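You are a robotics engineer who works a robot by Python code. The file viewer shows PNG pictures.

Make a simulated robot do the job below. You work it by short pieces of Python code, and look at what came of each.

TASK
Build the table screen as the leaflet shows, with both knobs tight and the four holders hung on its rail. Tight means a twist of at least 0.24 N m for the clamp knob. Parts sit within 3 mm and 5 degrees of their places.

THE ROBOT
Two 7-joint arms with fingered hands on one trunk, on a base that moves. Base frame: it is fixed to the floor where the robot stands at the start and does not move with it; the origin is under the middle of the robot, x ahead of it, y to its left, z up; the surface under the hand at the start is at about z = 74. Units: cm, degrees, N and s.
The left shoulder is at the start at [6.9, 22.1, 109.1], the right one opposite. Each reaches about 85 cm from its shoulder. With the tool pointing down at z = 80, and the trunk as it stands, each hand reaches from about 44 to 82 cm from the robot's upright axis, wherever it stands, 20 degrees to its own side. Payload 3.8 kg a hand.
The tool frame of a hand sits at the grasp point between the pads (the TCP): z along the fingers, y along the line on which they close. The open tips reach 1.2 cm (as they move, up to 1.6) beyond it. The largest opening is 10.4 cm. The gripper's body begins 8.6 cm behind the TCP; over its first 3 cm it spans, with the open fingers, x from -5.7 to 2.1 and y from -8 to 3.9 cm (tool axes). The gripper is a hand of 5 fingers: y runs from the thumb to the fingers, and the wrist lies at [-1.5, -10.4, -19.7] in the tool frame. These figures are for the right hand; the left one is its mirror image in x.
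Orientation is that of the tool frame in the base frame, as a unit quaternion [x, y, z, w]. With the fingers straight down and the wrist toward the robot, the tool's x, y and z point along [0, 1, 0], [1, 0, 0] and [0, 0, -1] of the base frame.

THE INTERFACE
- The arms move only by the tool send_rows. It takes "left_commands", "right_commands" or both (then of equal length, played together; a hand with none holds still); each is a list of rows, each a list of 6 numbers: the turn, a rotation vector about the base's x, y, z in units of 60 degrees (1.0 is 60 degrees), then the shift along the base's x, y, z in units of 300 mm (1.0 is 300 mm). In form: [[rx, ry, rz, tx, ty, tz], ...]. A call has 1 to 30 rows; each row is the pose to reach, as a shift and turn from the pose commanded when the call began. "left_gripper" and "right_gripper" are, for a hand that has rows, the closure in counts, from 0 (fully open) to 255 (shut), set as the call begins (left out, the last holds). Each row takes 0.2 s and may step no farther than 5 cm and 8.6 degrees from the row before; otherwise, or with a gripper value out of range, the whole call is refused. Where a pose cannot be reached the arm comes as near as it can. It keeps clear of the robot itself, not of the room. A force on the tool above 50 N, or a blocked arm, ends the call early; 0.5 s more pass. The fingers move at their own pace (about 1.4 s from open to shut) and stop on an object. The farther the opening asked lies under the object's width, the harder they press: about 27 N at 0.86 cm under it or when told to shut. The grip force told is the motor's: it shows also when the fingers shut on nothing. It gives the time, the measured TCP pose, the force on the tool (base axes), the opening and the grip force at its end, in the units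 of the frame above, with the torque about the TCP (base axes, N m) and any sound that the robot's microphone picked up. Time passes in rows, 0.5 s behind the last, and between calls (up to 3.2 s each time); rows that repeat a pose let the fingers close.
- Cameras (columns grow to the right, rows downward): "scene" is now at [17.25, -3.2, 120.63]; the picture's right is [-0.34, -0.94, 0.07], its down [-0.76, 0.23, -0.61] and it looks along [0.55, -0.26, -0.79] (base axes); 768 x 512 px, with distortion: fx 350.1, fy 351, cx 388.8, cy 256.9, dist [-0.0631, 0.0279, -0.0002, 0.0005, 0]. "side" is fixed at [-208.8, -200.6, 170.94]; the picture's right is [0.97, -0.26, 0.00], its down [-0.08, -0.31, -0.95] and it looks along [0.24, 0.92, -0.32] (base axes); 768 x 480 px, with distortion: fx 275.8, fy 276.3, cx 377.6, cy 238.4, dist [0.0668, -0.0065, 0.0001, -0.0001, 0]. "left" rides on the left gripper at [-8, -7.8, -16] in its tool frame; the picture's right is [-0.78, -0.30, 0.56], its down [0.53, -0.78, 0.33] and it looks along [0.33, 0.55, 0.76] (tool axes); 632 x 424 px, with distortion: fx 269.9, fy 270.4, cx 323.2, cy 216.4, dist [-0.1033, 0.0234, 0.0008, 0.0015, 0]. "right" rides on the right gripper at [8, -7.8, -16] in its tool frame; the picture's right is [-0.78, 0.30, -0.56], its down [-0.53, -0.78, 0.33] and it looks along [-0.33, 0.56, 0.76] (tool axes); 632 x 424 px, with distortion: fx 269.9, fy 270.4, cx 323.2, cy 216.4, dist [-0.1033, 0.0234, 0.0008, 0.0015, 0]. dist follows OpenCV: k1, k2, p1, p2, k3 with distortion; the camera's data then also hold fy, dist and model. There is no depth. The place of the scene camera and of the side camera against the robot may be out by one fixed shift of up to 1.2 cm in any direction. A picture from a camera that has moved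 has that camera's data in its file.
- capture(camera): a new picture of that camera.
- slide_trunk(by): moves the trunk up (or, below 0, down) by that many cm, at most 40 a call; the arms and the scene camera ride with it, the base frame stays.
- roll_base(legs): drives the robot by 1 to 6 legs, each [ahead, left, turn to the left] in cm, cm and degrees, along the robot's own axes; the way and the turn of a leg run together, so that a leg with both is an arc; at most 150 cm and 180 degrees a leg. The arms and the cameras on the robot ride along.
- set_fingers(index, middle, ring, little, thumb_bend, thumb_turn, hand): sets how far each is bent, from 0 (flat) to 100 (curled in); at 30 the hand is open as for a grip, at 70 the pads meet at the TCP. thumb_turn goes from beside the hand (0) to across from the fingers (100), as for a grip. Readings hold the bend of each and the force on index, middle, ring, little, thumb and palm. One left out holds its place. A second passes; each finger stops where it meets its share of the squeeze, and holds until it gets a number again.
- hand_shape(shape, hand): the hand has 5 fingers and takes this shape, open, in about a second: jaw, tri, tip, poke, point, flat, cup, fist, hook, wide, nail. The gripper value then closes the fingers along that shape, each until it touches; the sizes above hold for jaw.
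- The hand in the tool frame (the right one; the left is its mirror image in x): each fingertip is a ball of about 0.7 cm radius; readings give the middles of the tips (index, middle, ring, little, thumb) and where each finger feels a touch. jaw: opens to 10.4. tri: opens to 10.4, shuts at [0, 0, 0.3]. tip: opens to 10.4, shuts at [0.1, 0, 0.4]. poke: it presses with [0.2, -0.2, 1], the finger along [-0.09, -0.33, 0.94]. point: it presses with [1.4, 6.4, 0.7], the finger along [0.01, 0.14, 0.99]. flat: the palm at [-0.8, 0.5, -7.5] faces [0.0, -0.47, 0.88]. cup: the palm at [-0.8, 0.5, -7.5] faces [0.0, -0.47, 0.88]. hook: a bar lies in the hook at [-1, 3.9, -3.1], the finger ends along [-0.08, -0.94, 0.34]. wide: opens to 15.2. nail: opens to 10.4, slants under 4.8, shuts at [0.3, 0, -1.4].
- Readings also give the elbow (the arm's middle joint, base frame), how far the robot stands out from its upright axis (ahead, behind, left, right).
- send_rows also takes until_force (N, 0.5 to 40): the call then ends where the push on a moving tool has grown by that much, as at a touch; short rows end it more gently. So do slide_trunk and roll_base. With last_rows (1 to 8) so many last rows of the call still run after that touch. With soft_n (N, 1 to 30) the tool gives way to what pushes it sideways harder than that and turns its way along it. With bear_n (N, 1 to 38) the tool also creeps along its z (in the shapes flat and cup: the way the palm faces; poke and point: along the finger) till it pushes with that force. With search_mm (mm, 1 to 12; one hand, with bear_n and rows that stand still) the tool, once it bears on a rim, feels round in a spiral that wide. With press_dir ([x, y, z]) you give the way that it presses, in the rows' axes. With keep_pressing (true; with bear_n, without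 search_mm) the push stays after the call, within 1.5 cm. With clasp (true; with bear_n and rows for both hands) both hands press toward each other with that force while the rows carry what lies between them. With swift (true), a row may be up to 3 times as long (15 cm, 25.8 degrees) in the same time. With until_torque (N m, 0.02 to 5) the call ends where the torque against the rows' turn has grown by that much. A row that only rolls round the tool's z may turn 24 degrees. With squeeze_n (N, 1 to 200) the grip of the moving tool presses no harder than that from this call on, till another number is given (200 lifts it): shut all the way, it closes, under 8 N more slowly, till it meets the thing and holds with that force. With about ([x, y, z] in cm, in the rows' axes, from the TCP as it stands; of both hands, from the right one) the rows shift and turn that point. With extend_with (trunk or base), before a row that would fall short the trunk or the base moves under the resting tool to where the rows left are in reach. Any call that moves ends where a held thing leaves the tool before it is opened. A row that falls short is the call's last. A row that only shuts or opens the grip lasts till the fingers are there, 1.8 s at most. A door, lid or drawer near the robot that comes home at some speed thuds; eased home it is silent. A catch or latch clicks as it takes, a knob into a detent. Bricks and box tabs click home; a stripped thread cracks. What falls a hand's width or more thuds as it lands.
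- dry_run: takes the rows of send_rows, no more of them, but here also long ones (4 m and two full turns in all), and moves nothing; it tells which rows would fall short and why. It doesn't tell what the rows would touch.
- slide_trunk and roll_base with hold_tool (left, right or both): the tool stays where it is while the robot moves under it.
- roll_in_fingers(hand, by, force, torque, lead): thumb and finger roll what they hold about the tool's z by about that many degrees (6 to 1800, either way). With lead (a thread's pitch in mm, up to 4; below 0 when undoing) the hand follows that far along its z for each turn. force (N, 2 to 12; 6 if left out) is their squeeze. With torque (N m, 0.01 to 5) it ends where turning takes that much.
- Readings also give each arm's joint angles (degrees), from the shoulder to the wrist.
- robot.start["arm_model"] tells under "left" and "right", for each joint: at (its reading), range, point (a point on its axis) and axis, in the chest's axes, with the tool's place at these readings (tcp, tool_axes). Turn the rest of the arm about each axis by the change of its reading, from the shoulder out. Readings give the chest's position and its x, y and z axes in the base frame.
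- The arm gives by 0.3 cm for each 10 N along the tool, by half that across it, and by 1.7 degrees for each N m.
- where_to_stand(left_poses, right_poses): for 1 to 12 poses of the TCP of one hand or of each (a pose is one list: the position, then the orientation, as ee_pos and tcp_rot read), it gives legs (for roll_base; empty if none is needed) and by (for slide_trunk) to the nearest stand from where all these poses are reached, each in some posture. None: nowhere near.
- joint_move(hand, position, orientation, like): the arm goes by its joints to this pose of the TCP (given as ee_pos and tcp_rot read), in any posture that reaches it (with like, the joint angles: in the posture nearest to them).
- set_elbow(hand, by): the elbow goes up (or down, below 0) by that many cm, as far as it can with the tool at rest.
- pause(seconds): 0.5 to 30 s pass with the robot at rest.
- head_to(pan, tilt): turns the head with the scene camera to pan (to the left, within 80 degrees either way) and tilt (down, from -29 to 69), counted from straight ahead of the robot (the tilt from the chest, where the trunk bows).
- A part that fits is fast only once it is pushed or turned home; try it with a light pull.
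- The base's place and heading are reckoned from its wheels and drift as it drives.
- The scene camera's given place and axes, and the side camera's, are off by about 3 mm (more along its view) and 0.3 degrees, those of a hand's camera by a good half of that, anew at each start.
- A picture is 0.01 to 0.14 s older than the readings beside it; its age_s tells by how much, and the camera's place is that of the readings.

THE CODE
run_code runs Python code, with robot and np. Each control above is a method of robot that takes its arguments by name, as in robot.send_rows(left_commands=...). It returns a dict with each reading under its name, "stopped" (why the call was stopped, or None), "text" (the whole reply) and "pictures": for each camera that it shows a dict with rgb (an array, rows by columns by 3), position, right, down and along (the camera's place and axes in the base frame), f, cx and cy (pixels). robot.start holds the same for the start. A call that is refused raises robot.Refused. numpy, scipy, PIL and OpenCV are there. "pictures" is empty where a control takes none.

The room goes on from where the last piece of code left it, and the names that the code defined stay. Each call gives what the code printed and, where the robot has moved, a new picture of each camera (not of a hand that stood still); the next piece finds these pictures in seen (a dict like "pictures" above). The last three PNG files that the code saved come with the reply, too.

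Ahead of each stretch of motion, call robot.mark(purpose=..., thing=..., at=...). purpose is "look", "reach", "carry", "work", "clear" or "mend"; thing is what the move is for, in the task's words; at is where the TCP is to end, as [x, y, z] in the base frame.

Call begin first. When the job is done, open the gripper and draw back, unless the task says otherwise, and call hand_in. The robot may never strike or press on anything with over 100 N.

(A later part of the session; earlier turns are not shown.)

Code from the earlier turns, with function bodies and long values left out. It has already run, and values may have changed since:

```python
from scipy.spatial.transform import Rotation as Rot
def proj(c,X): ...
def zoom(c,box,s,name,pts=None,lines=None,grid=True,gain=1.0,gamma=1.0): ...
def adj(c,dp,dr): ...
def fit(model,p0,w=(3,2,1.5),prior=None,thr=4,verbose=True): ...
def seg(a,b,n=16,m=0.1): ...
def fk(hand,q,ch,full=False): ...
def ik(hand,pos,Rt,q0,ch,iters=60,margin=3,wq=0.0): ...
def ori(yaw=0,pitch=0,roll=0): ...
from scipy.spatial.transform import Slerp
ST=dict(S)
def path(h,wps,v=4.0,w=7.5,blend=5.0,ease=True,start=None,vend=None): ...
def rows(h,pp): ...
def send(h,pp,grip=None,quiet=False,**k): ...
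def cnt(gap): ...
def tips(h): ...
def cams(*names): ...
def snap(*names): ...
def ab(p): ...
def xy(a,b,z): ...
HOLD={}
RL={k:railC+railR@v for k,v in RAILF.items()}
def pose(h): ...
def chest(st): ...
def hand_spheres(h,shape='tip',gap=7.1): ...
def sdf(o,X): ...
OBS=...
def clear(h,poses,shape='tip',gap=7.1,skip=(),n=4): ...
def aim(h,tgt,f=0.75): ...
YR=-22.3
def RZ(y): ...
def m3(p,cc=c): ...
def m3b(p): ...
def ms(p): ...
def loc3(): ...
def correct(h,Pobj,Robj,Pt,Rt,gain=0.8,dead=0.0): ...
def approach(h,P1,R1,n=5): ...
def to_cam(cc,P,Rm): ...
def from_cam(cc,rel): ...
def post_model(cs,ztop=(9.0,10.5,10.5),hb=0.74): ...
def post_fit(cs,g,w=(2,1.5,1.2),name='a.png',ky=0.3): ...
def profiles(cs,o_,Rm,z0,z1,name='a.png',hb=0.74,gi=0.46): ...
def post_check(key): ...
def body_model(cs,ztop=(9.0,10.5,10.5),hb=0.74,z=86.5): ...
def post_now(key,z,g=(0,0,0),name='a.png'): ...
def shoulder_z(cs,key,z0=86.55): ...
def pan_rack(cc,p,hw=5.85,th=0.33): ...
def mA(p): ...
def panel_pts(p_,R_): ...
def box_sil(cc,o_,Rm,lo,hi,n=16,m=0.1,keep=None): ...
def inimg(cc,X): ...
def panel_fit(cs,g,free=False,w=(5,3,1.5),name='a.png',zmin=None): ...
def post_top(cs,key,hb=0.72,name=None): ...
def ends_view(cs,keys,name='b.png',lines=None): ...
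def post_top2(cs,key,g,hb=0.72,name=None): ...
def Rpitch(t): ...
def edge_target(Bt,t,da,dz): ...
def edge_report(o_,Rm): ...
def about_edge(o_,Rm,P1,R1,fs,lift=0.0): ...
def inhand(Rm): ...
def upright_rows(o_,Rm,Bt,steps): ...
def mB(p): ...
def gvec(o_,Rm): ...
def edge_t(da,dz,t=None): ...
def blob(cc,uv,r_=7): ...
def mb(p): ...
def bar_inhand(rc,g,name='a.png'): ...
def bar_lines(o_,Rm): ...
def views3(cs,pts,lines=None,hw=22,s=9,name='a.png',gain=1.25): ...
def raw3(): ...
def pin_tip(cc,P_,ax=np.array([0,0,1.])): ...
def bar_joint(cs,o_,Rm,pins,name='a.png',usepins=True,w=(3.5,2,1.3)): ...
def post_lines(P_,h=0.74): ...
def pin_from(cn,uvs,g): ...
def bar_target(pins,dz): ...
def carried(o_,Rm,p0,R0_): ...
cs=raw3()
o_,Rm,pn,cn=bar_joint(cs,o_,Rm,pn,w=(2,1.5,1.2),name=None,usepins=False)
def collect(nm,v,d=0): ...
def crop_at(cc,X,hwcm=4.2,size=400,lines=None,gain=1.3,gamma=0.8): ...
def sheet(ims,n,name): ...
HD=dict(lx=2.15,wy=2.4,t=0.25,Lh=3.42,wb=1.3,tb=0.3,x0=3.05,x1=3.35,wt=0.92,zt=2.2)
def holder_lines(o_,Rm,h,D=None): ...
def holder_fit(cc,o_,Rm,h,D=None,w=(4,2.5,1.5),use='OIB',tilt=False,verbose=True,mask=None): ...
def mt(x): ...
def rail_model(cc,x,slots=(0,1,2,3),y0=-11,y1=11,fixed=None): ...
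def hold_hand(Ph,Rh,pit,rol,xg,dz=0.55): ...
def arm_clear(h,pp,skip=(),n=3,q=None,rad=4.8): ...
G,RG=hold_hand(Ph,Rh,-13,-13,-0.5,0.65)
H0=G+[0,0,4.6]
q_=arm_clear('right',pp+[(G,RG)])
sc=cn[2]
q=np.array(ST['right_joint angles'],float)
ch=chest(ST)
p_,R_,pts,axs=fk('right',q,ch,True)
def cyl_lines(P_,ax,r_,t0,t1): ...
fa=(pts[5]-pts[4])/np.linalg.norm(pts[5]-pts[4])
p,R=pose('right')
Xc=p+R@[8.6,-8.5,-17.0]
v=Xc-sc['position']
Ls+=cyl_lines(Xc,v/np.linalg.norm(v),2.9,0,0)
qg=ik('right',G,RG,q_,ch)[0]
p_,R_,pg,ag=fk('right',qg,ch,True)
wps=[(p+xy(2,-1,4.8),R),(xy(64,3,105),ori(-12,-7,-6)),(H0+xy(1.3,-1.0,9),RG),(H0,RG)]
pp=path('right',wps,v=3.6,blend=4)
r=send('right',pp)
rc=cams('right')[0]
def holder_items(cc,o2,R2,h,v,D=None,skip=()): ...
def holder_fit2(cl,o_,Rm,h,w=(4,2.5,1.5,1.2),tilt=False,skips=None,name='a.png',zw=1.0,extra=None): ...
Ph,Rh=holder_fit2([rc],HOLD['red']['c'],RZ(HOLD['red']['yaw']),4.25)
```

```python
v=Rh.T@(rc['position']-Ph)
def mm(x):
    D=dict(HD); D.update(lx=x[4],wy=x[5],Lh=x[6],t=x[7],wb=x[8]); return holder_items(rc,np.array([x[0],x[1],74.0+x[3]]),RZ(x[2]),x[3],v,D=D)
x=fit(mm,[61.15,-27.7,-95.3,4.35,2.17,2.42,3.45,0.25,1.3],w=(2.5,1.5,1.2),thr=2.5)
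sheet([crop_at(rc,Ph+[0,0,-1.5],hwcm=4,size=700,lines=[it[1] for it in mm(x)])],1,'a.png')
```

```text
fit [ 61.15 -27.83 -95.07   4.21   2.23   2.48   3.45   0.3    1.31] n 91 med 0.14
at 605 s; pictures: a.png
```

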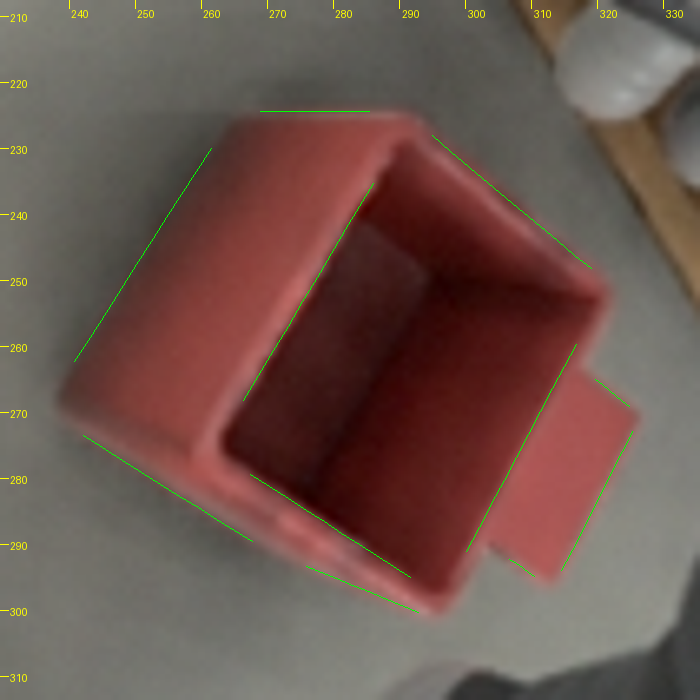

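```python
HD.update(lx=2.22,wy=2.47,t=0.3,Lh=3.44,wb=1.31,x0=2.9,x1=3.3)
def hold_hand(Ph,Rh,pit,rol,xg,dz=0.55):
    Rr=ori(90,pit,rol); yv=Rr[:,1]; half=3.02/yv[1]; th=Rr@[0,-half,0.3]
    return Ph+Rh@(np.array([xg-0.5*2*half*yv[0],-3.02,-dz])-th),Rh@Rr
Ph,Rh=np.array([61.15,-27.83,78.22]),RZ(-95.1); HH={'red':4.2}
G,RG=hold_hand(Ph,Rh,-13,-13,-0.5,0.65); print(G,clear('right',[(G,RG)],'tri',6.5,skip=('red','red_hook'),n=4))
robot.mark(purpose='reach',thing='red holder',at=[float(x) for x in G])
r=send('right',approach('right',np.r_[aim('right',G,0.85),G[2]],RG,6),until_force=3)
assert r['stopped'] is None
print('tips in holder',(tips('right')-Ph)@Rh)
```

```text
[ 61.27 -27.27  77.16] [('panB', (1.3, 70)), ('P3', (1.5, 69)), ('rack', (1.7, 15)), ('topbar', (1.9, 69))]
t 607.0 stopped: None
  right [ 61.02 -26.98  76.84] z [-0.24 -0.21 -0.95] y [ 0.97 -0.09 -0.23] F [-0.4, 0.1, -0.5] M [0.0, 0.02, 0.01] gap 6.51 grip 0.1 ff [0.1, 0.1, 0.1, 0.2, 0.1, 0.1]
   q [73.5, 25.8, -92.1, 52.8, 55.0, -56.3, 37.1] tips [[0.78, 3.93, 0.38], [-0.85, 4.07, 0.39], [-2.48, -0.69, -5.45], [-3.58, -0.8, -6.19], [-0.02, -4.06, 0.31]]
   right joints allow a turn about the tool's z of : [50.0, -40.0]
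tips in holder [[-1.49  3.49 -2.82]
 [ 0.1   3.71 -2.49]
 [ 0.31  0.46  4.5 ]
 [ 1.21  0.57  5.47]
 [-0.77 -4.23 -0.74]]
at 607 s; pictures: scene, right, side
```

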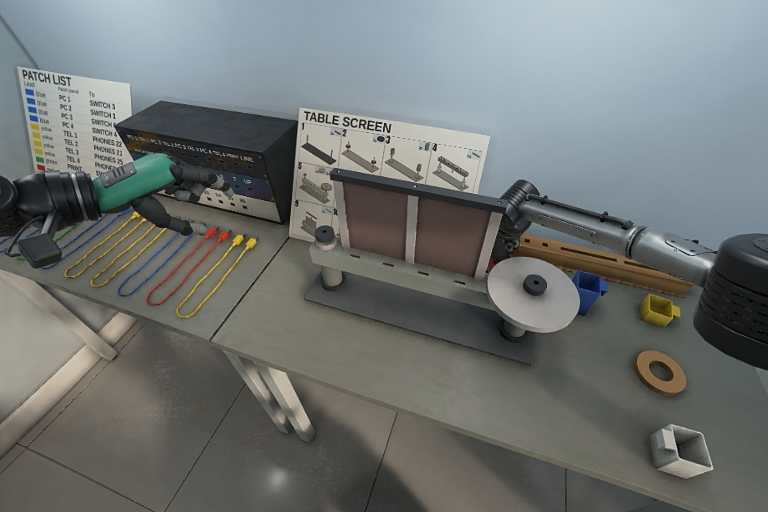

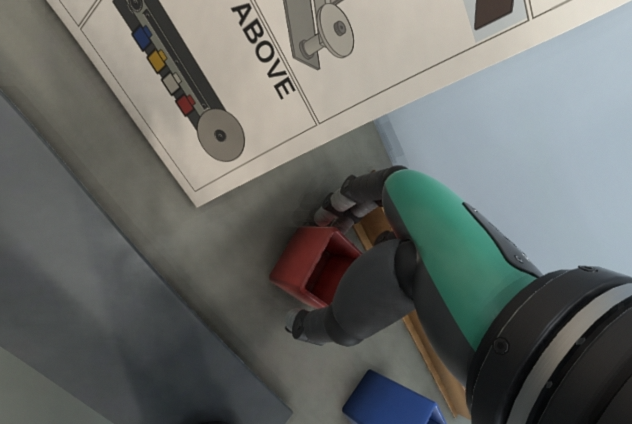

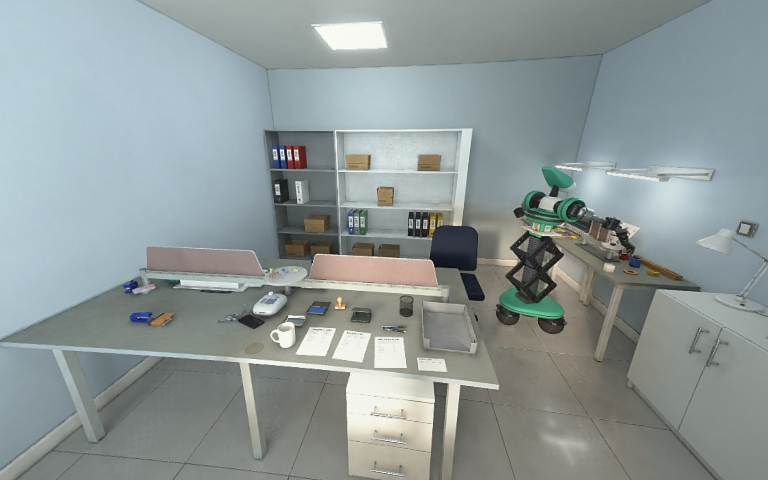

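```python
p,R=pose('right'); d=Rh@[0.12,0.2,0.12]
r=send('right',[(p+d,R)]*4,grip=255,squeeze_n=9)
print('tips in holder',(tips('right')-Ph)@Rh)
```

```text
t 608.2 stopped: None
  right [ 61.32 -27.    76.88] z [-0.24 -0.21 -0.95] y [ 0.97 -0.09 -0.23] F [-1.2, 0.3, 0.6] M [0.01, 0.02, 0.03] gap 4.74 grip 9.2 ff [2.8, 2.3, 0.0, 0.0, 5.2, 0.0]
   q [73.6, 25.4, -91.9, 52.0, 55.2, -56.1, 36.5] tips [[0.92, 3.14, 0.38], [-0.89, 3.0, 0.38], [-2.42, -0.76, -5.73], [-3.57, -0.8, -6.25], [0.03, -3.24, 0.36]]
   left_mean force : [0.05, 0.07, 0.16]
   right_mean force : [-0.3, -0.08, 0.09]
   right_touch : [[0.87, 2.61, 0.55], [-0.86, 2.55, 0.52], None, None, [-0.05, -2.65, 0.22]]
   right joints allow a turn about the tool's z of : [50.0, -40.0]
tips in holder [[-1.64  3.02 -2.62]
 [ 0.12  2.97 -2.18]
 [ 0.19  0.74  4.81]
 [ 1.18  0.87  5.57]
 [-0.81 -3.14 -0.95]]
at 608 s; pictures: scene, right, side
```

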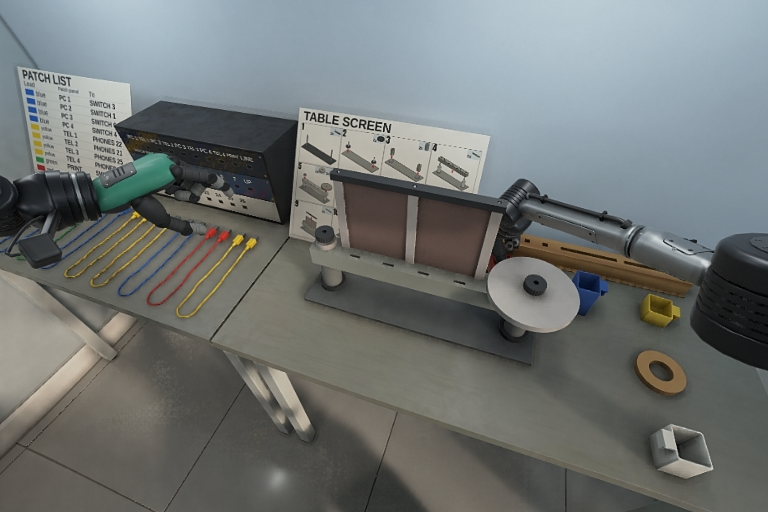

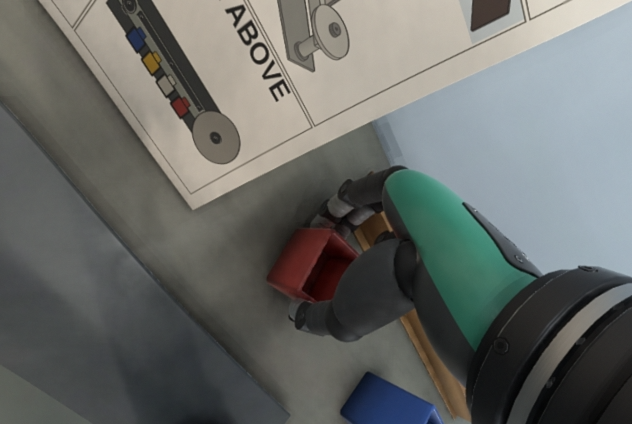

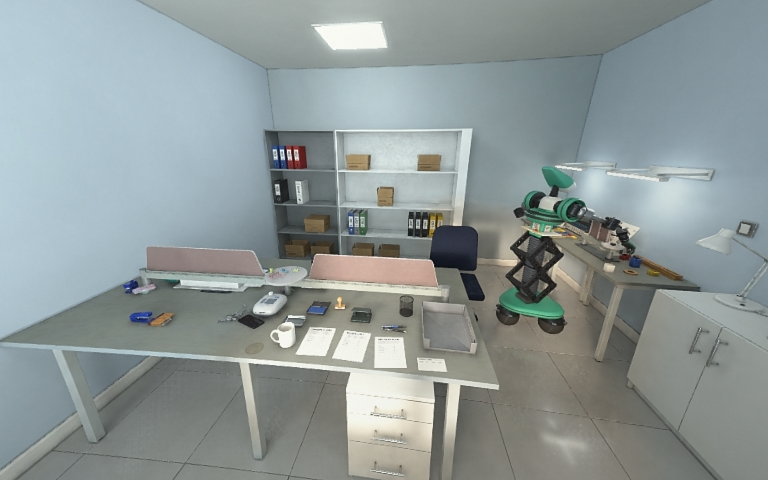

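```python
OBS.pop('red'); OBS.pop('red_hook')
HID=('hook end','hook far','hook near','far x in','vert 2')
rc=snap('right')[0]
def holder_items(cc,o2,R2,h,v,D=None,skip=()):
    D=D or HD; T=lambda Q:o2+np.array(Q,float)@R2.T; lx,wy,t,Lh,wb=[D[k] for k in('lx','wy','t','Lh','wb')]; sx,sy=np.sign(v[0]),np.sign(v[1]); E={}
    held='held' in skip
    E['far side']=seg([-lx,-sy*wy,0],[0.6 if held else lx,-sy*wy,0],10,0.15); E['near side in']=seg([-lx+t,sy*(wy-t),0],[-1.2 if held else lx-t,sy*(wy-t),0],4 if held else 10,0.15)
    E['near x in']=seg([sx*(lx-t),-wy+t,0],[sx*(lx-t),wy-t,0],10,0.15)
    if not held:
        E['far x in']=seg([-sx*(lx-t),-wy+t,0],[-sx*(lx-t),wy-t,0],10,0.15)
        E['hook end']=seg([Lh,-wb,0],[Lh,wb,0],8,0.1); E['hook far']=seg([lx,-sy*wb,0],[Lh,-sy*wb,0],6,0.2); E['hook near']=seg([lx,sy*wb,0],[Lh,sy*wb,0],5,0.3)
        E['vert 2']=seg([-sx*(lx-.06),sy*(wy-.06),0],[-sx*(lx-.06),sy*(wy-.06),-h],8,0.15)
    if abs(v[0])>lx+1: E['bottom x']=seg([sx*lx,-wy,-h],[sx*lx,wy,-h],10,0.15)
    if abs(v[1])>wy+1: E['bottom y']=seg([-lx,sy*wy,-h],[0.0 if held else lx,sy*wy,-h],6 if held else 10,0.15)
    E['vert 1']=seg([sx*(lx-.06),-sy*(wy-.06),0],[sx*(lx-.06),-sy*(wy-.06),-h],8,0.15)
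    return [(cc,T(X)) for k,X in E.items() if k not in skip]
Ph1,Rh1=holder_fit2([rc],Ph,Rh,4.2,skips=[('held',)],name='b.png',zw=5)
p0,R0_=pose('right')
robot.mark(purpose='carry',thing='red holder',at=[float(x) for x in p0+xy(0.6,-1.2,5.5)])
r=send('right',[(p0+xy(0.6*f*f,-1.2*f*f,5.5*f),R0_) for f in(0.04,0.15,0.35,0.65,1.0)])
og,Rg=carried(Ph1,Rh1,p0,R0_); rc=snap('right')[0]
Ph2,Rh2=holder_fit2([rc],og,Rg,4.2,skips=[('held',)],tilt=True,zw=3)
```

```text
fit [ 0.08 -0.1  -0.06 -0.    0.01 -0.93] n 48 med 0.3
centre [ 61.23 -27.93  78.16] [67.26 -2.05 78.16] yaw -96.03 up (own x,y) [0.01 0.  ]
t 609.6 stopped: None
  right [ 61.62 -28.45  82.66] z [-0.24 -0.21 -0.95] y [ 0.97 -0.09 -0.23] F [-0.3, 0.4, -0.1] M [0.01, 0.02, 0.01] gap 4.7 grip 8.8 ff [4.3, 4.2, 0.0, 0.0, 8.5, 0.1]
   q [79.2, 31.0, -92.0, 59.8, 58.3, -61.3, 35.5] tips [[0.86, 3.04, 0.44], [-0.92, 2.84, 0.38], [-2.42, -0.49, -6.49], [-3.65, -0.49, -7.11], [0.11, -3.17, 0.26]]
   right_touch : [[0.87, 2.48, 0.57], [-0.89, 2.45, 0.48], None, None, [-0.13, -2.66, 0.18]]
   right joints allow a turn about the tool's z of : [60.0, -50.0]
fit [ 0.   -0.08 -0.12 -0.08 -0.51  0.71] n 45 med 0.19
centre [ 61.54 -29.46  83.82] [68.14 -3.35 83.82] yaw -95.35 up (own x,y) [-0.26  0.18]
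at 610 s; pictures: scene, right, side, b.png, a.png
```

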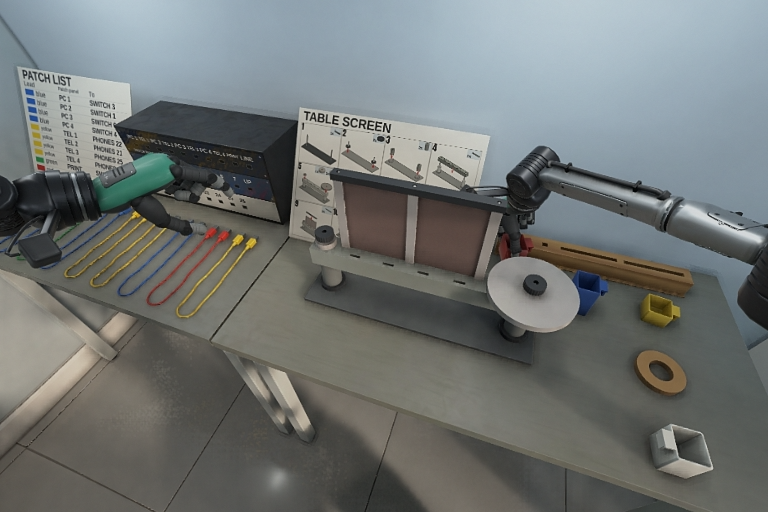

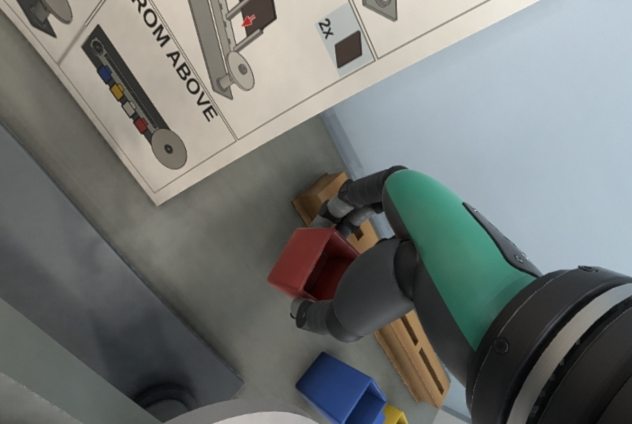

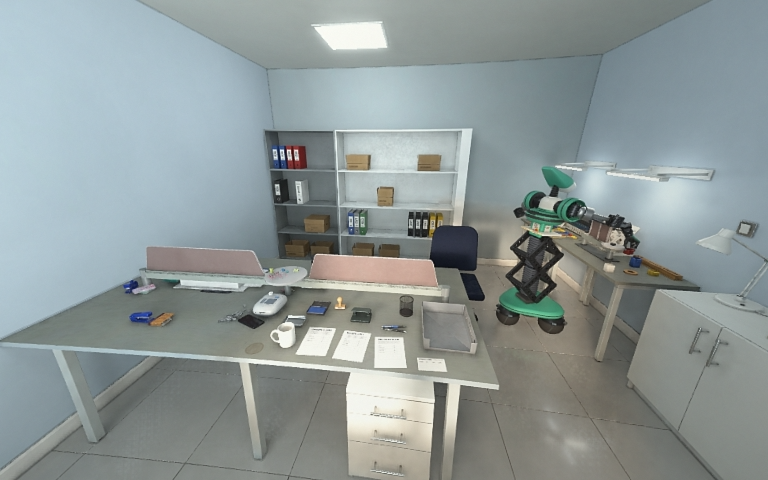

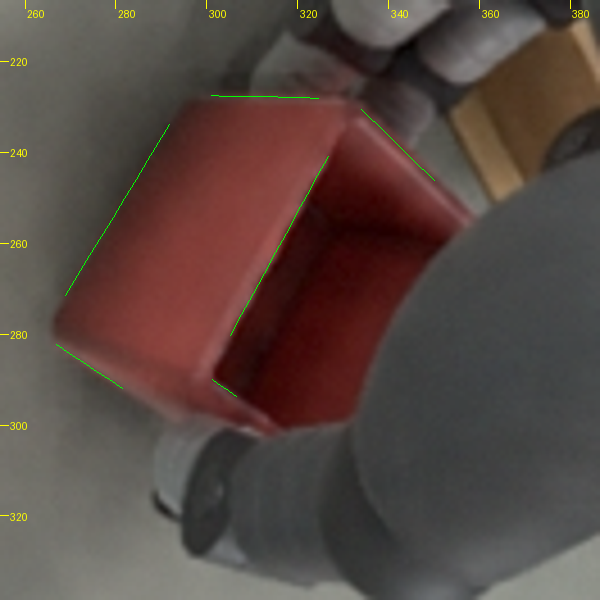

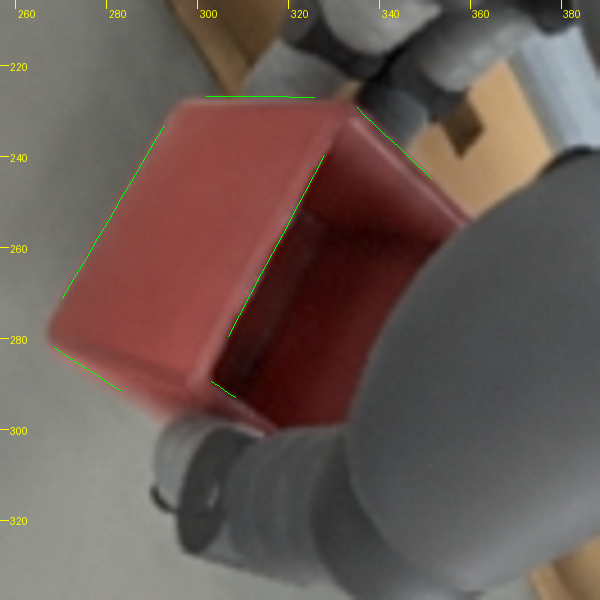

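```python
CORN=np.array([3.1,-1.0,-1.9])
def tongue_pose(i,da,db,dz,phi,th=1.5,yaw=0.0):
    Rt=RZ(YR+yaw)@Rot.from_euler('y',th,degrees=True).as_matrix()@Rot.from_euler('x',phi,degrees=True).as_matrix()
    return RL['sl%d'%i]+RZ(YR)@[da,-1.0+db,dz]-Rt@CORN,Rt
def cup_pts(h): return np.array([[x,y,z] for x in(-2.25,0,2.25) for y in(-2.5,0,2.5) for z in(0,-h/2,-h)]+[[3.45,y,z] for y in(-1.3,1.3) for z in(0,-1.9)])
def cup_clear(pp,Ph,Rh,h,skip=(),n=4,start=None):
    p,R=start or pose('right'); rel=(Ph+cup_pts(h)@Rh.T-p)@R; best={}
    for P_,R_ in pp:
        X=P_+rel@R_.T
        for k,o in OBS.items():
            if k in skip: continue
            d=float(sdf(o,X).min())
            if d<best.get(k,99): best[k]=round(d,1)
    return sorted(best.items(),key=lambda x:x[1])[:n]
Pt,Rt=tongue_pose(4,-0.7,0.3,0.7,7)
T1,R1=correct('right',Ph2,Rh2,Pt,Rt,gain=1.0); p,R=pose('right')
sl_=Slerp([0,1],Rot.from_matrix([R,R1])); Rs=lambda f:sl_(f).as_matrix()
wps=[(xy(67,-9,95.5),Rs(0.05)),(xy(54,-10,97),Rs(0.45)),(xy(43.5,-2,95),Rs(0.92)),(T1+xy(-1.8,0,3),R1),(T1,R1)]
pp=path('right',wps,v=3.8,w=7,blend=5)
print(len(pp),robot.dry_run(right_commands=rows('right',pp))['text'].split('\n')[0])
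c1=clear('right',pp,'tri',4.8,n=5); c2=cup_clear(pp,Ph2,Rh2,4.2); print(c1,c2); arm_clear('right',pp,rad=4.2)
assert c1[0][1][0]>1.2 and c2[0][1]>0.3
robot.mark(purpose='carry',thing='red holder',at=[float(x) for x in T1])
p0,R0_=p,R; r=send('right',pp)
og,Rg=carried(Ph2,Rh2,p0,R0_); cs=raw3()
sheet([crop_at(cc,og+Rg@[1,0,-1],hwcm=7,size=520,lines=holder_lines(og,Rg,4.2)) for cc in cs],3,'a.png')
```

```text
18 every row is in reach
[('topbar', (1.0, 70)), ('P3', (1.9, 70)), ('panB', (1.9, 70)), ('rail', (2.4, 19)), ('tray', (2.6, 40))] [('rail', 0.6), ('P3', 2.0), ('tray', 2.1), ('panB', 2.1)]
q [ 80.  53. -92. 111.  73. -48. -15.] elbow [ 20. -45. 115.] ikerr 0.03 forearm [('topbar', 3.4), ('P3', 4.2), ('panB', 5.2)]
Traceback (most recent call last):
  File "code219", line 22, in <module>
    assert c1[0][1][0]>1.2 and c2[0][1]>0.3
           ^^^^^^^^^^^^^^^^^^^^^^^^^^^^^^^^
AssertionError
at 610 s; pictures: scene, side
```

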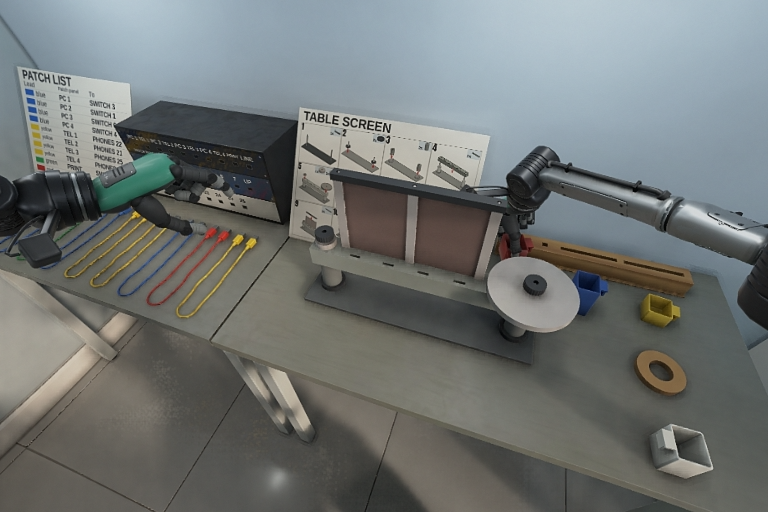

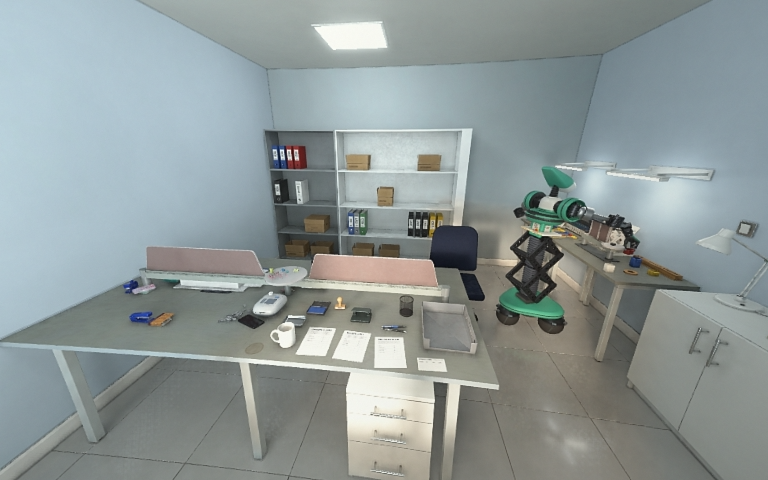

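```python
wps=[(xy(68.8,-7,97),Rs(0.0)),(xy(54,-10,98),Rs(0.45)),(xy(43.5,-2,95),Rs(0.92)),(T1+xy(-1.8,0,3),R1),(T1,R1)]
pp=path('right',wps,v=3.8,w=7,blend=5)
print(len(pp),robot.dry_run(right_commands=rows('right',pp))['text'].split('\n')[0])
c1=clear('right',pp,'tri',4.8,n=5); c2=cup_clear(pp,Ph2,Rh2,4.2); print(c1,c2); arm_clear('right',pp,rad=4.2)
assert c1[0][1][0]>1.2 and c2[0][1]>0.3
robot.mark(purpose='carry',thing='red holder',at=[float(x) for x in T1])
p0,R0_=p,R; r=send('right',pp)
og,Rg=carried(Ph2,Rh2,p0,R0_); cs=raw3()
sheet([crop_at(cc,og+Rg@[1,0,-1],hwcm=7,size=520,lines=holder_lines(og,Rg,4.2)) for cc in cs],3,'a.png')
```

```text
19 every row is in reach
[('topbar', (1.7, 70)), ('panB', (2.1, 33)), ('rail', (2.4, 19)), ('tray', (2.6, 40)), ('P3', (2.9, 33))] [('rail', 0.6), ('P3', 2.0), ('tray', 2.1), ('panB', 2.1)]
q [ 79.  53. -92. 111.  73. -48. -15.] elbow [ 20. -45. 115.] ikerr 0.03 forearm [('topbar', 3.5), ('P3', 4.2), ('panB', 5.2)]
t 613.9 stopped: None
  right [ 45.43 -13.13  87.98] z [ 0.15 -0.17 -0.98] y [ 0.37  0.92 -0.1 ] F [0.0, 0.8, 0.5] M [0.02, -0.01, 0.0] gap 4.65 grip 8.6 ff [4.3, 3.8, 0.0, 0.0, 8.0, 0.0]
   q [80.1, 53.4, -92.6, 111.6, 72.7, -47.2, -14.8] tips [[0.86, 3.04, 0.44], [-0.88, 3.01, 0.42], [-2.46, -0.42, -6.64], [-3.65, -0.49, -7.11], [-0.12, -3.22, 0.31]]
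   right_touch : [[0.93, 2.58, 0.52], [-0.89, 2.52, 0.54], None, None, [-0.16, -2.69, 0.17]]
   right joints allow a turn about the tool's z of : [160.0, -170.0]
at 614 s; pictures: scene, right, side, a.png
```

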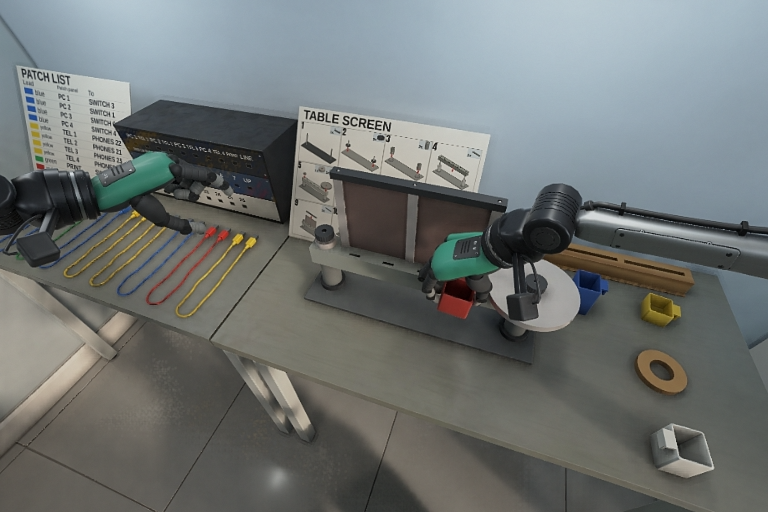

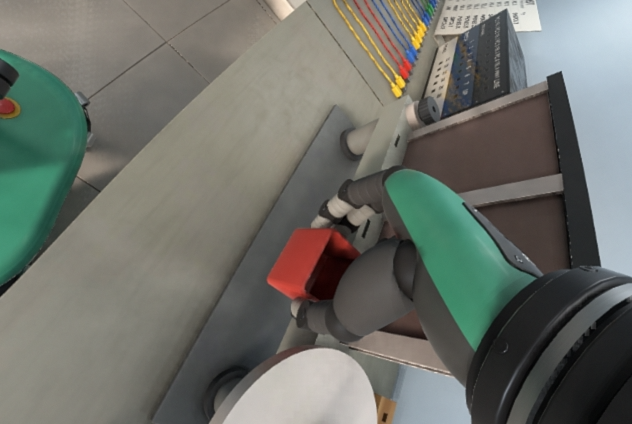

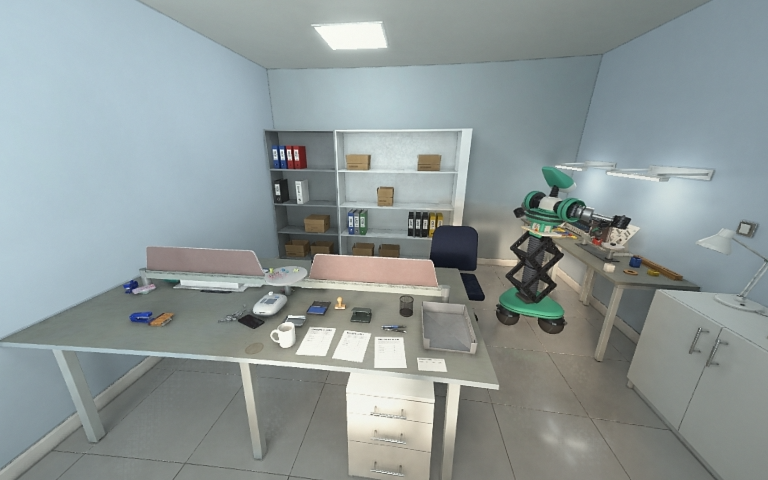

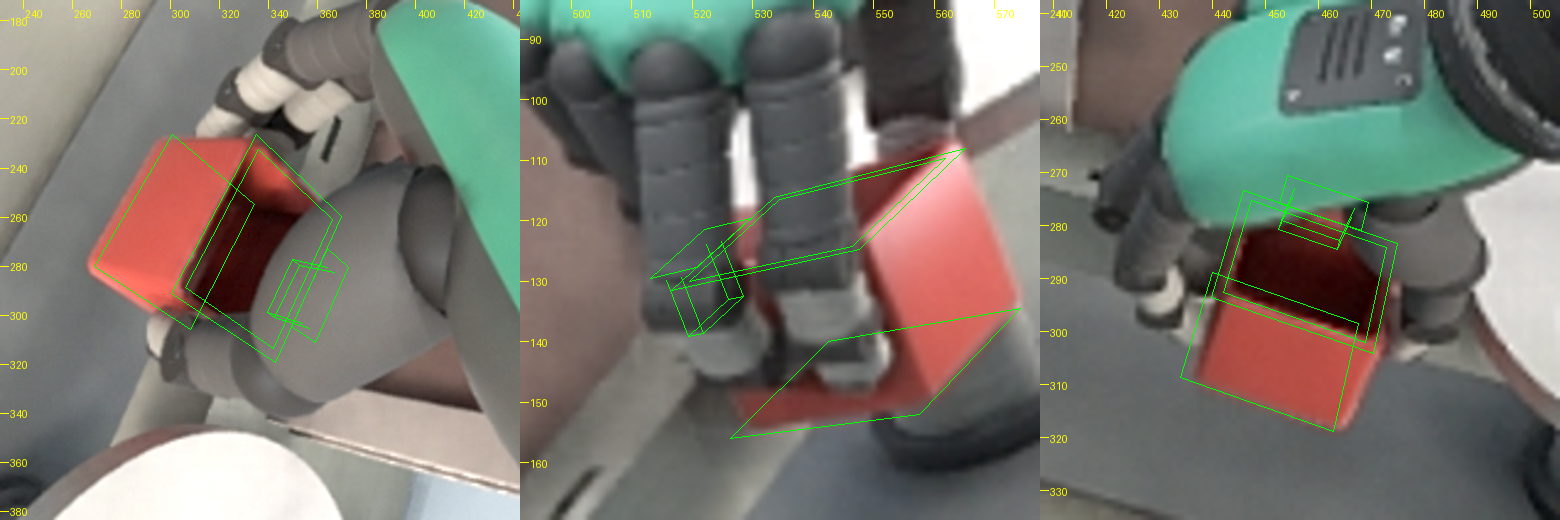

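```python
CM=np.mean([RL['sl%d'%i] for i in(1,2,3,4)],0); RR_=RZ(YR)
for i in(1,2,3,4): RL['sl%d'%i]=CM+RR_@[0,(2.5-i)*6.5,0]
HUNGD={}
def occluders(gap=4.8):
    p,R=pose('right'); sp=hand_spheres('right','tri',gap); sp[-6,3]=3.6; sp[-5,3]=2.2
    sp=np.vstack([sp,[[0.2,-3.0,-8.0,2.0],[0.3,-3.9,-5.5,1.5]]]); A=np.c_[p+sp[:,:3]@R.T,sp[:,3]]
    q=np.array(ST['right_joint angles'],float); pts=fk('right',q,chest(ST),True)[2]
    return np.vstack([A,np.c_[np.linspace(pts[3],pts[5],16),np.full(16,3.0)]])
def vis_mask(cc,X,sph,boxes=(),pad=0.15):
    o=cc['position']; D=X-o; Ln=np.linalg.norm(D,axis=1); U=D/Ln[:,None]; sph=sph[np.linalg.norm(sph[:,:3]-o,axis=1)>sph[:,3]+2.5]
    t=U@(sph[:,:3]-o).T; d2=((sph[:,:3]-o)**2).sum(1)[None]-t*t
    ok=~((d2<(sph[:,3]+pad)**2)&(t>0)&(t<Ln[:,None]+0.2)).any(1)
    for b_ in boxes:
        for f in np.linspace(0.25,14,56): ok&=sdf(b_,X-U*f)>0.2 if f>0.6 else True
    return ok&inimg(cc,X)
def cup_edges(h,v):
    lx,wy,t=HD['lx'],HD['wy'],HD['t']; sx,sy=np.sign(v[0]),np.sign(v[1]); E={}; r_=0.07
    E['far side']=seg([-lx,-sy*wy,0],[lx,-sy*wy,0],12,0.12); E['near side in']=seg([-lx+t,sy*(wy-t),0],[lx-t,sy*(wy-t),0],10,0.12)
    E['near x in']=seg([sx*(lx-t),-wy+t,0],[sx*(lx-t),wy-t,0],12,0.12); E['far x in']=seg([-sx*(lx-t),-wy+t,0],[-sx*(lx-t),wy-t,0],10,0.12)
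    E['bottom x']=seg([sx*lx,-wy,-h],[sx*lx,wy,-h],12,0.12)
    E['vert 1']=seg([sx*(lx-r_),-sy*(wy-r_),0],[sx*(lx-r_),-sy*(wy-r_),-h],12,0.12)
    if abs(v[1])>wy+1.5:
        E['bottom y']=seg([-lx,sy*wy,-h],[lx,sy*wy,-h],10,0.12); E['vert 2']=seg([-sx*(lx-r_),sy*(wy-r_),0],[-sx*(lx-r_),sy*(wy-r_),-h],10,0.12)
    else: E['vert 2']=seg([sx*(lx-r_),sy*(wy-r_),0],[sx*(lx-r_),sy*(wy-r_),-h],10,0.12)
    return list(E.values())
def rail_edges():
    L=[]
    for i in(1,2,3,4):
        if i in HUNGD: continue
        y=(2.5-i)*6.5; L+=[seg([s_*.23,y-1.03,0],[s_*.23,y+1.03,0],8,0.12) for s_ in(1,-1)]+[seg([-.23,y+s_*1.03,0],[.23,y+s_*1.03,0],3,0.3) for s_ in(1,-1)]
    return [CM+X@RR_.T for X in L],CM+seg([-.89,-14,0],[-.89,14,0],50,0)@RR_.T
def hang_fit(cs,o_,Rm,h,i,w=(4,2.5,1.5,1.2),name='a.png',gap=4.8,pose_w=0.0):
    sph=occluders(gap); cb=('box',o_+Rm@[0.6,0,-h/2],np.array([2.85,2.5,h/2]),Rm); others=[OBS['tray']]+[v for v in HUNGD.values()]
    cup=[];anc=[]; sl_,fe=rail_edges()
    for k,cc in enumerate(cs):
        for X in cup_edges(h,Rm.T@(cc['position']-o_)):
            ok=vis_mask(cc,o_+X@Rm.T,sph,others)
            if ok.sum()>=3: cup.append((k,X[ok]))
        for X in sl_+([fe] if k!=1 else []):
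            ok=vis_mask(cc,X,sph,others+[cb])
            if ok.sum()>=3: anc.append((k,X[ok]))
    def un(x): return o_+x[:3],Rm@Rot.from_rotvec(np.radians(x[3:6])).as_matrix(),[adj(c_,x[6+6*k:9+6*k],x[9+6*k:12+6*k]) for k,c_ in enumerate(cs)]
    def mm(x):
        o2,R2,cn=un(x); return [(cn[k],o2+X@R2.T) for k,X in cup]+[(cn[k],X) for k,X in anc]
    pr=lambda x:np.concatenate([np.r_[x[6+6*k:9+6*k]/s1,x[9+6*k:12+6*k]/s2]*0.4 for k,(s1,s2) in enumerate([(0.25,0.3),(0.12,0.12),(0.12,0.12)])]+[x[:6]*pose_w])
    x=fit(mm,np.zeros(24),w=w,thr=2.5,prior=pr,verbose=False); o2,R2,cn=un(x)
    e=Rot.from_matrix(RR_.T@R2).as_euler('xyz',degrees=True); c_=RR_.T@(o2+R2@CORN-RL['sl%d'%i])+[0,1.0,0]; c2=RR_.T@(o2+R2@[3.1,1.0,-1.9]-RL['sl%d'%i])-[0,1.0,0]
    print('tongue corner R (da,db,dz)',c_.round(2),'L',c2.round(2),'roll,pitch,yaw',e.round(1),'cams',x[6:].round(2))
    if name:
        it=mm(x); ims=[]
        for k,cc in enumerate(cn):
            kk=[j for j,(k2,_) in enumerate(cup+anc) if k2==k]; ims.append(crop_at(cc,o2+R2@[1.5,2.5,-1.5],hwcm=7,size=520,lines=[it[j][1] for j in kk],gain=1.1,gamma=0.9))
        sheet(ims,3,name)
    return o2,R2,cn
Ph3,Rh3,cn=hang_fit(cs,og+xy(0,-0.2,0),Rg,4.2,4)
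```

```text
tongue corner R (da,db,dz) [-0.74 -0.19  0.54] L [-0.72 -0.2   0.71] roll,pitch,yaw [ 5.   2.4 -0.2] cams [ 0.21 -0.23  0.12 -0.09 -0.06 -0.09 -0.    0.07  0.07 -0.01 -0.02 -0.08  0.11 -0.04 -0.09 -0.04  0.01  0.01]
at 614 s; pictures: a.png
```

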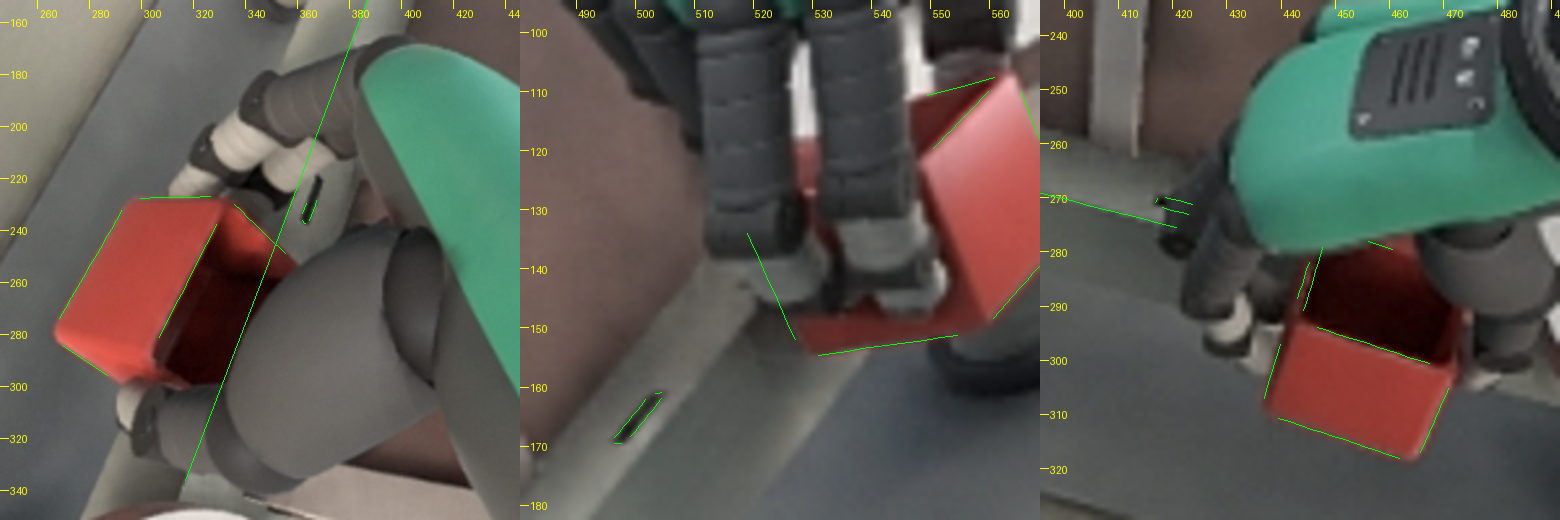

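```python
Pt,Rt=tongue_pose(4,-0.04,0.3,0.3,7,1.5)
P1_,R1_=correct('right',Ph3,Rh3,Pt,Rt,gain=0.9); p0,R0_=pose('right')
robot.mark(purpose='carry',thing='red holder',at=[float(x) for x in P1_])
sl_=Slerp([0,1],Rot.from_matrix([R0_,R1_]))
r=send('right',[(p0+(P1_-p0)*f,sl_(min(1,f*1.3)).as_matrix()) for f in(0.25,0.6,0.85,1.0)],until_force=2.5)
og,Rg=carried(Ph3,Rh3,p0,R0_); Ph3,Rh3,cn=hang_fit(raw3(),og,Rg,4.2,4,w=(2.5,1.5,1.2))
```

```text
t 615.1 stopped: None
  right [ 46.14 -12.9   87.84] z [ 0.18 -0.14 -0.97] y [ 0.37  0.93 -0.07] F [-0.7, -1.0, 0.5] M [-0.02, 0.0, 0.03] gap 4.65 grip 9.3 ff [4.3, 3.7, 0.1, 0.0, 8.1, 0.0]
   q [79.3, 53.5, -92.3, 110.7, 72.5, -44.7, -16.1] tips [[0.86, 3.04, 0.44], [-0.88, 3.01, 0.42], [-2.46, -0.42, -6.64], [-3.65, -0.49, -7.11], [-0.12, -3.22, 0.31]]
   right_touch : [[0.93, 2.54, 0.47], [-0.99, 2.45, 0.43], None, None, [-0.06, -2.64, 0.2]]
   right joints allow a turn about the tool's z of : [160.0, -170.0]
tongue corner R (da,db,dz) [-0.1   0.34  0.44] L [-0.12  0.33  0.68] roll,pitch,yaw [7.1 1.7 0.9] cams [ 0.11 -0.28  0.07 -0.08 -0.03 -0.12 -0.01  0.05  0.03 -0.04  0.01  0.01  0.05 -0.01 -0.03 -0.05  0.01  0.04]
at 615 s; pictures: scene, right, side, a.png
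```

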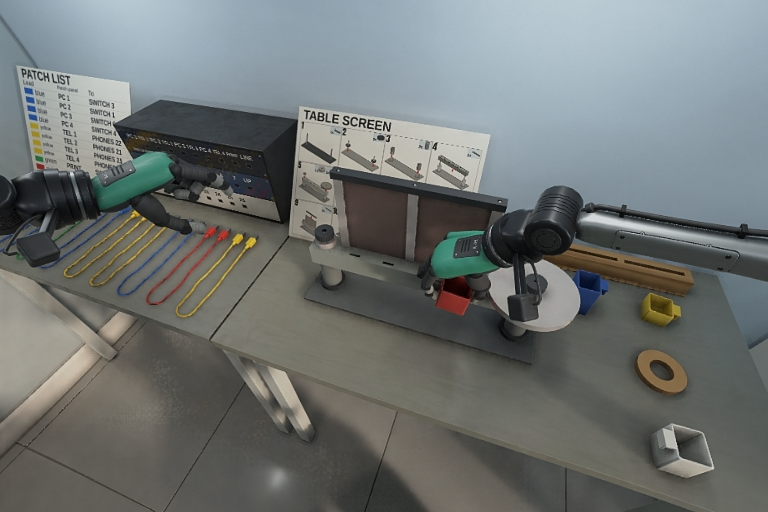

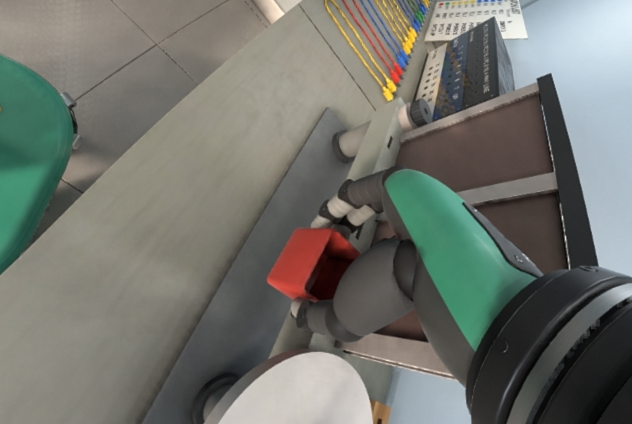

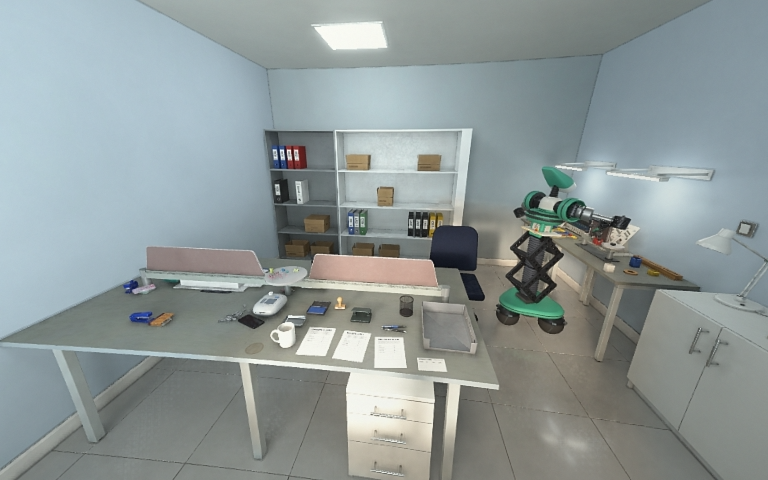

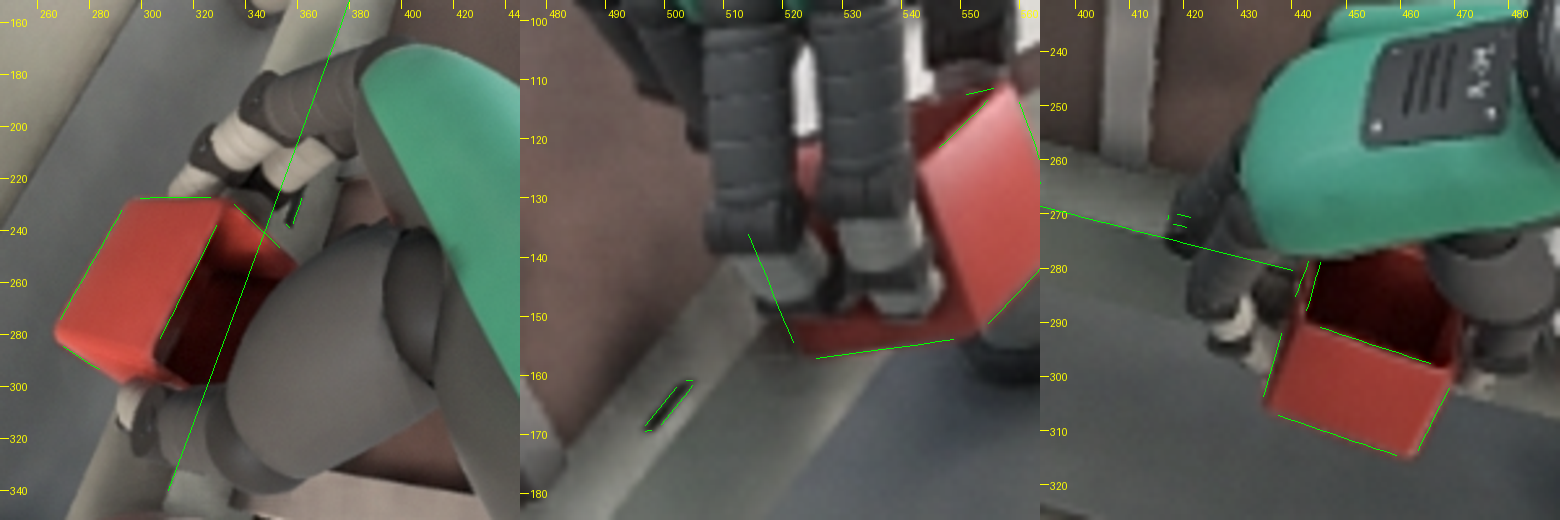

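```python
def corner_rows(Ph,Rh,i,steps,th=1.0):
    """steps: (da,db,dz,phi) of the leading corner"""
    p,R=pose('right'); Pr=Rh.T@(p-Ph); Rr=Rh.T@R; out=[]
    for da,db,dz,phi in steps:
        Pt,Rt=tongue_pose(i,da,db,dz,phi,th); out.append((Pt+Rt@Pr,Rt@Rr))
    return out
pp=corner_rows(Ph3,Rh3,4,[(0.03,0.34,0.38,7),(0.1,0.33,0.22,7),(0.1,0.32,0.06,7),(0.1,0.3,-0.08,7),(0.1,0.25,-0.16,7),(0.1,0.14,-0.2,7),(0.1,0.03,-0.24,7),(0.1,-0.04,-0.3,7)],th=1.5)
robot.mark(purpose='work',thing='red holder, hook into its slot',at=[float(x) for x in pp[-1][0]]); p0,R0_=pose('right')
r=send('right',pp,until_force=4)
og,Rg=carried(Ph3,Rh3,p0,R0_); Ph4,Rh4,cn=hang_fit(raw3(),og,Rg,4.2,4,w=(3,1.5,1.2))
print('in-hand change',(RR_.T@(Ph4-og)).round(2),np.degrees(Rot.from_matrix(Rg.T@Rh4).as_rotvec()).round(1))
```

```text
t 617.5 stopped: stopped in row 8 (right hand): the force on the tool changed by as much as was asked; the commanded pose now lies on the row's line, as far along as the tool got
  right [ 46.26 -13.25  87.19] z [ 0.18 -0.14 -0.97] y [ 0.38  0.92 -0.07] F [-1.1, 1.2, 0.3] M [-0.02, -0.02, -0.02] gap 3.96 grip 9.0 ff [3.7, 4.8, 0.1, 0.0, 7.9, 0.0]
   q [78.3, 53.8, -92.5, 110.6, 70.5, -43.7, -14.9] tips [[0.9, 2.6, 0.41], [-0.84, 2.68, 0.39], [-2.46, -0.42, -6.64], [-3.65, -0.49, -7.11], [0.03, -2.79, 0.32]]
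   right_touch : [[0.96, 2.45, 0.41], [-0.47, 2.56, 0.81], None, None, [-0.02, -2.59, 0.28]]
   right joints allow a turn about the tool's z of : [160.0, -170.0]
   stopped in row 8 (right hand) : the force on the tool changed by as much as was asked; the commanded pose now lies on the row's line, as far along as the tool got
tongue corner R (da,db,dz) [ 0.08 -0.13 -0.23] L [ 0.1  -0.13 -0.19] roll,pitch,yaw [ 1.1 -0.4 -0.6] cams [ 0.04 -0.27 -0.03 -0.07 -0.16  0.02 -0.01  0.09  0.07 -0.03  0.   -0.04  0.16 -0.   -0.09 -0.02  0.04 -0.  ]
in-hand change [-0.11  0.11 -0.22] [-6.2 -1.7 -0.6]
at 618 s; pictures: scene, right, side, a.png
```

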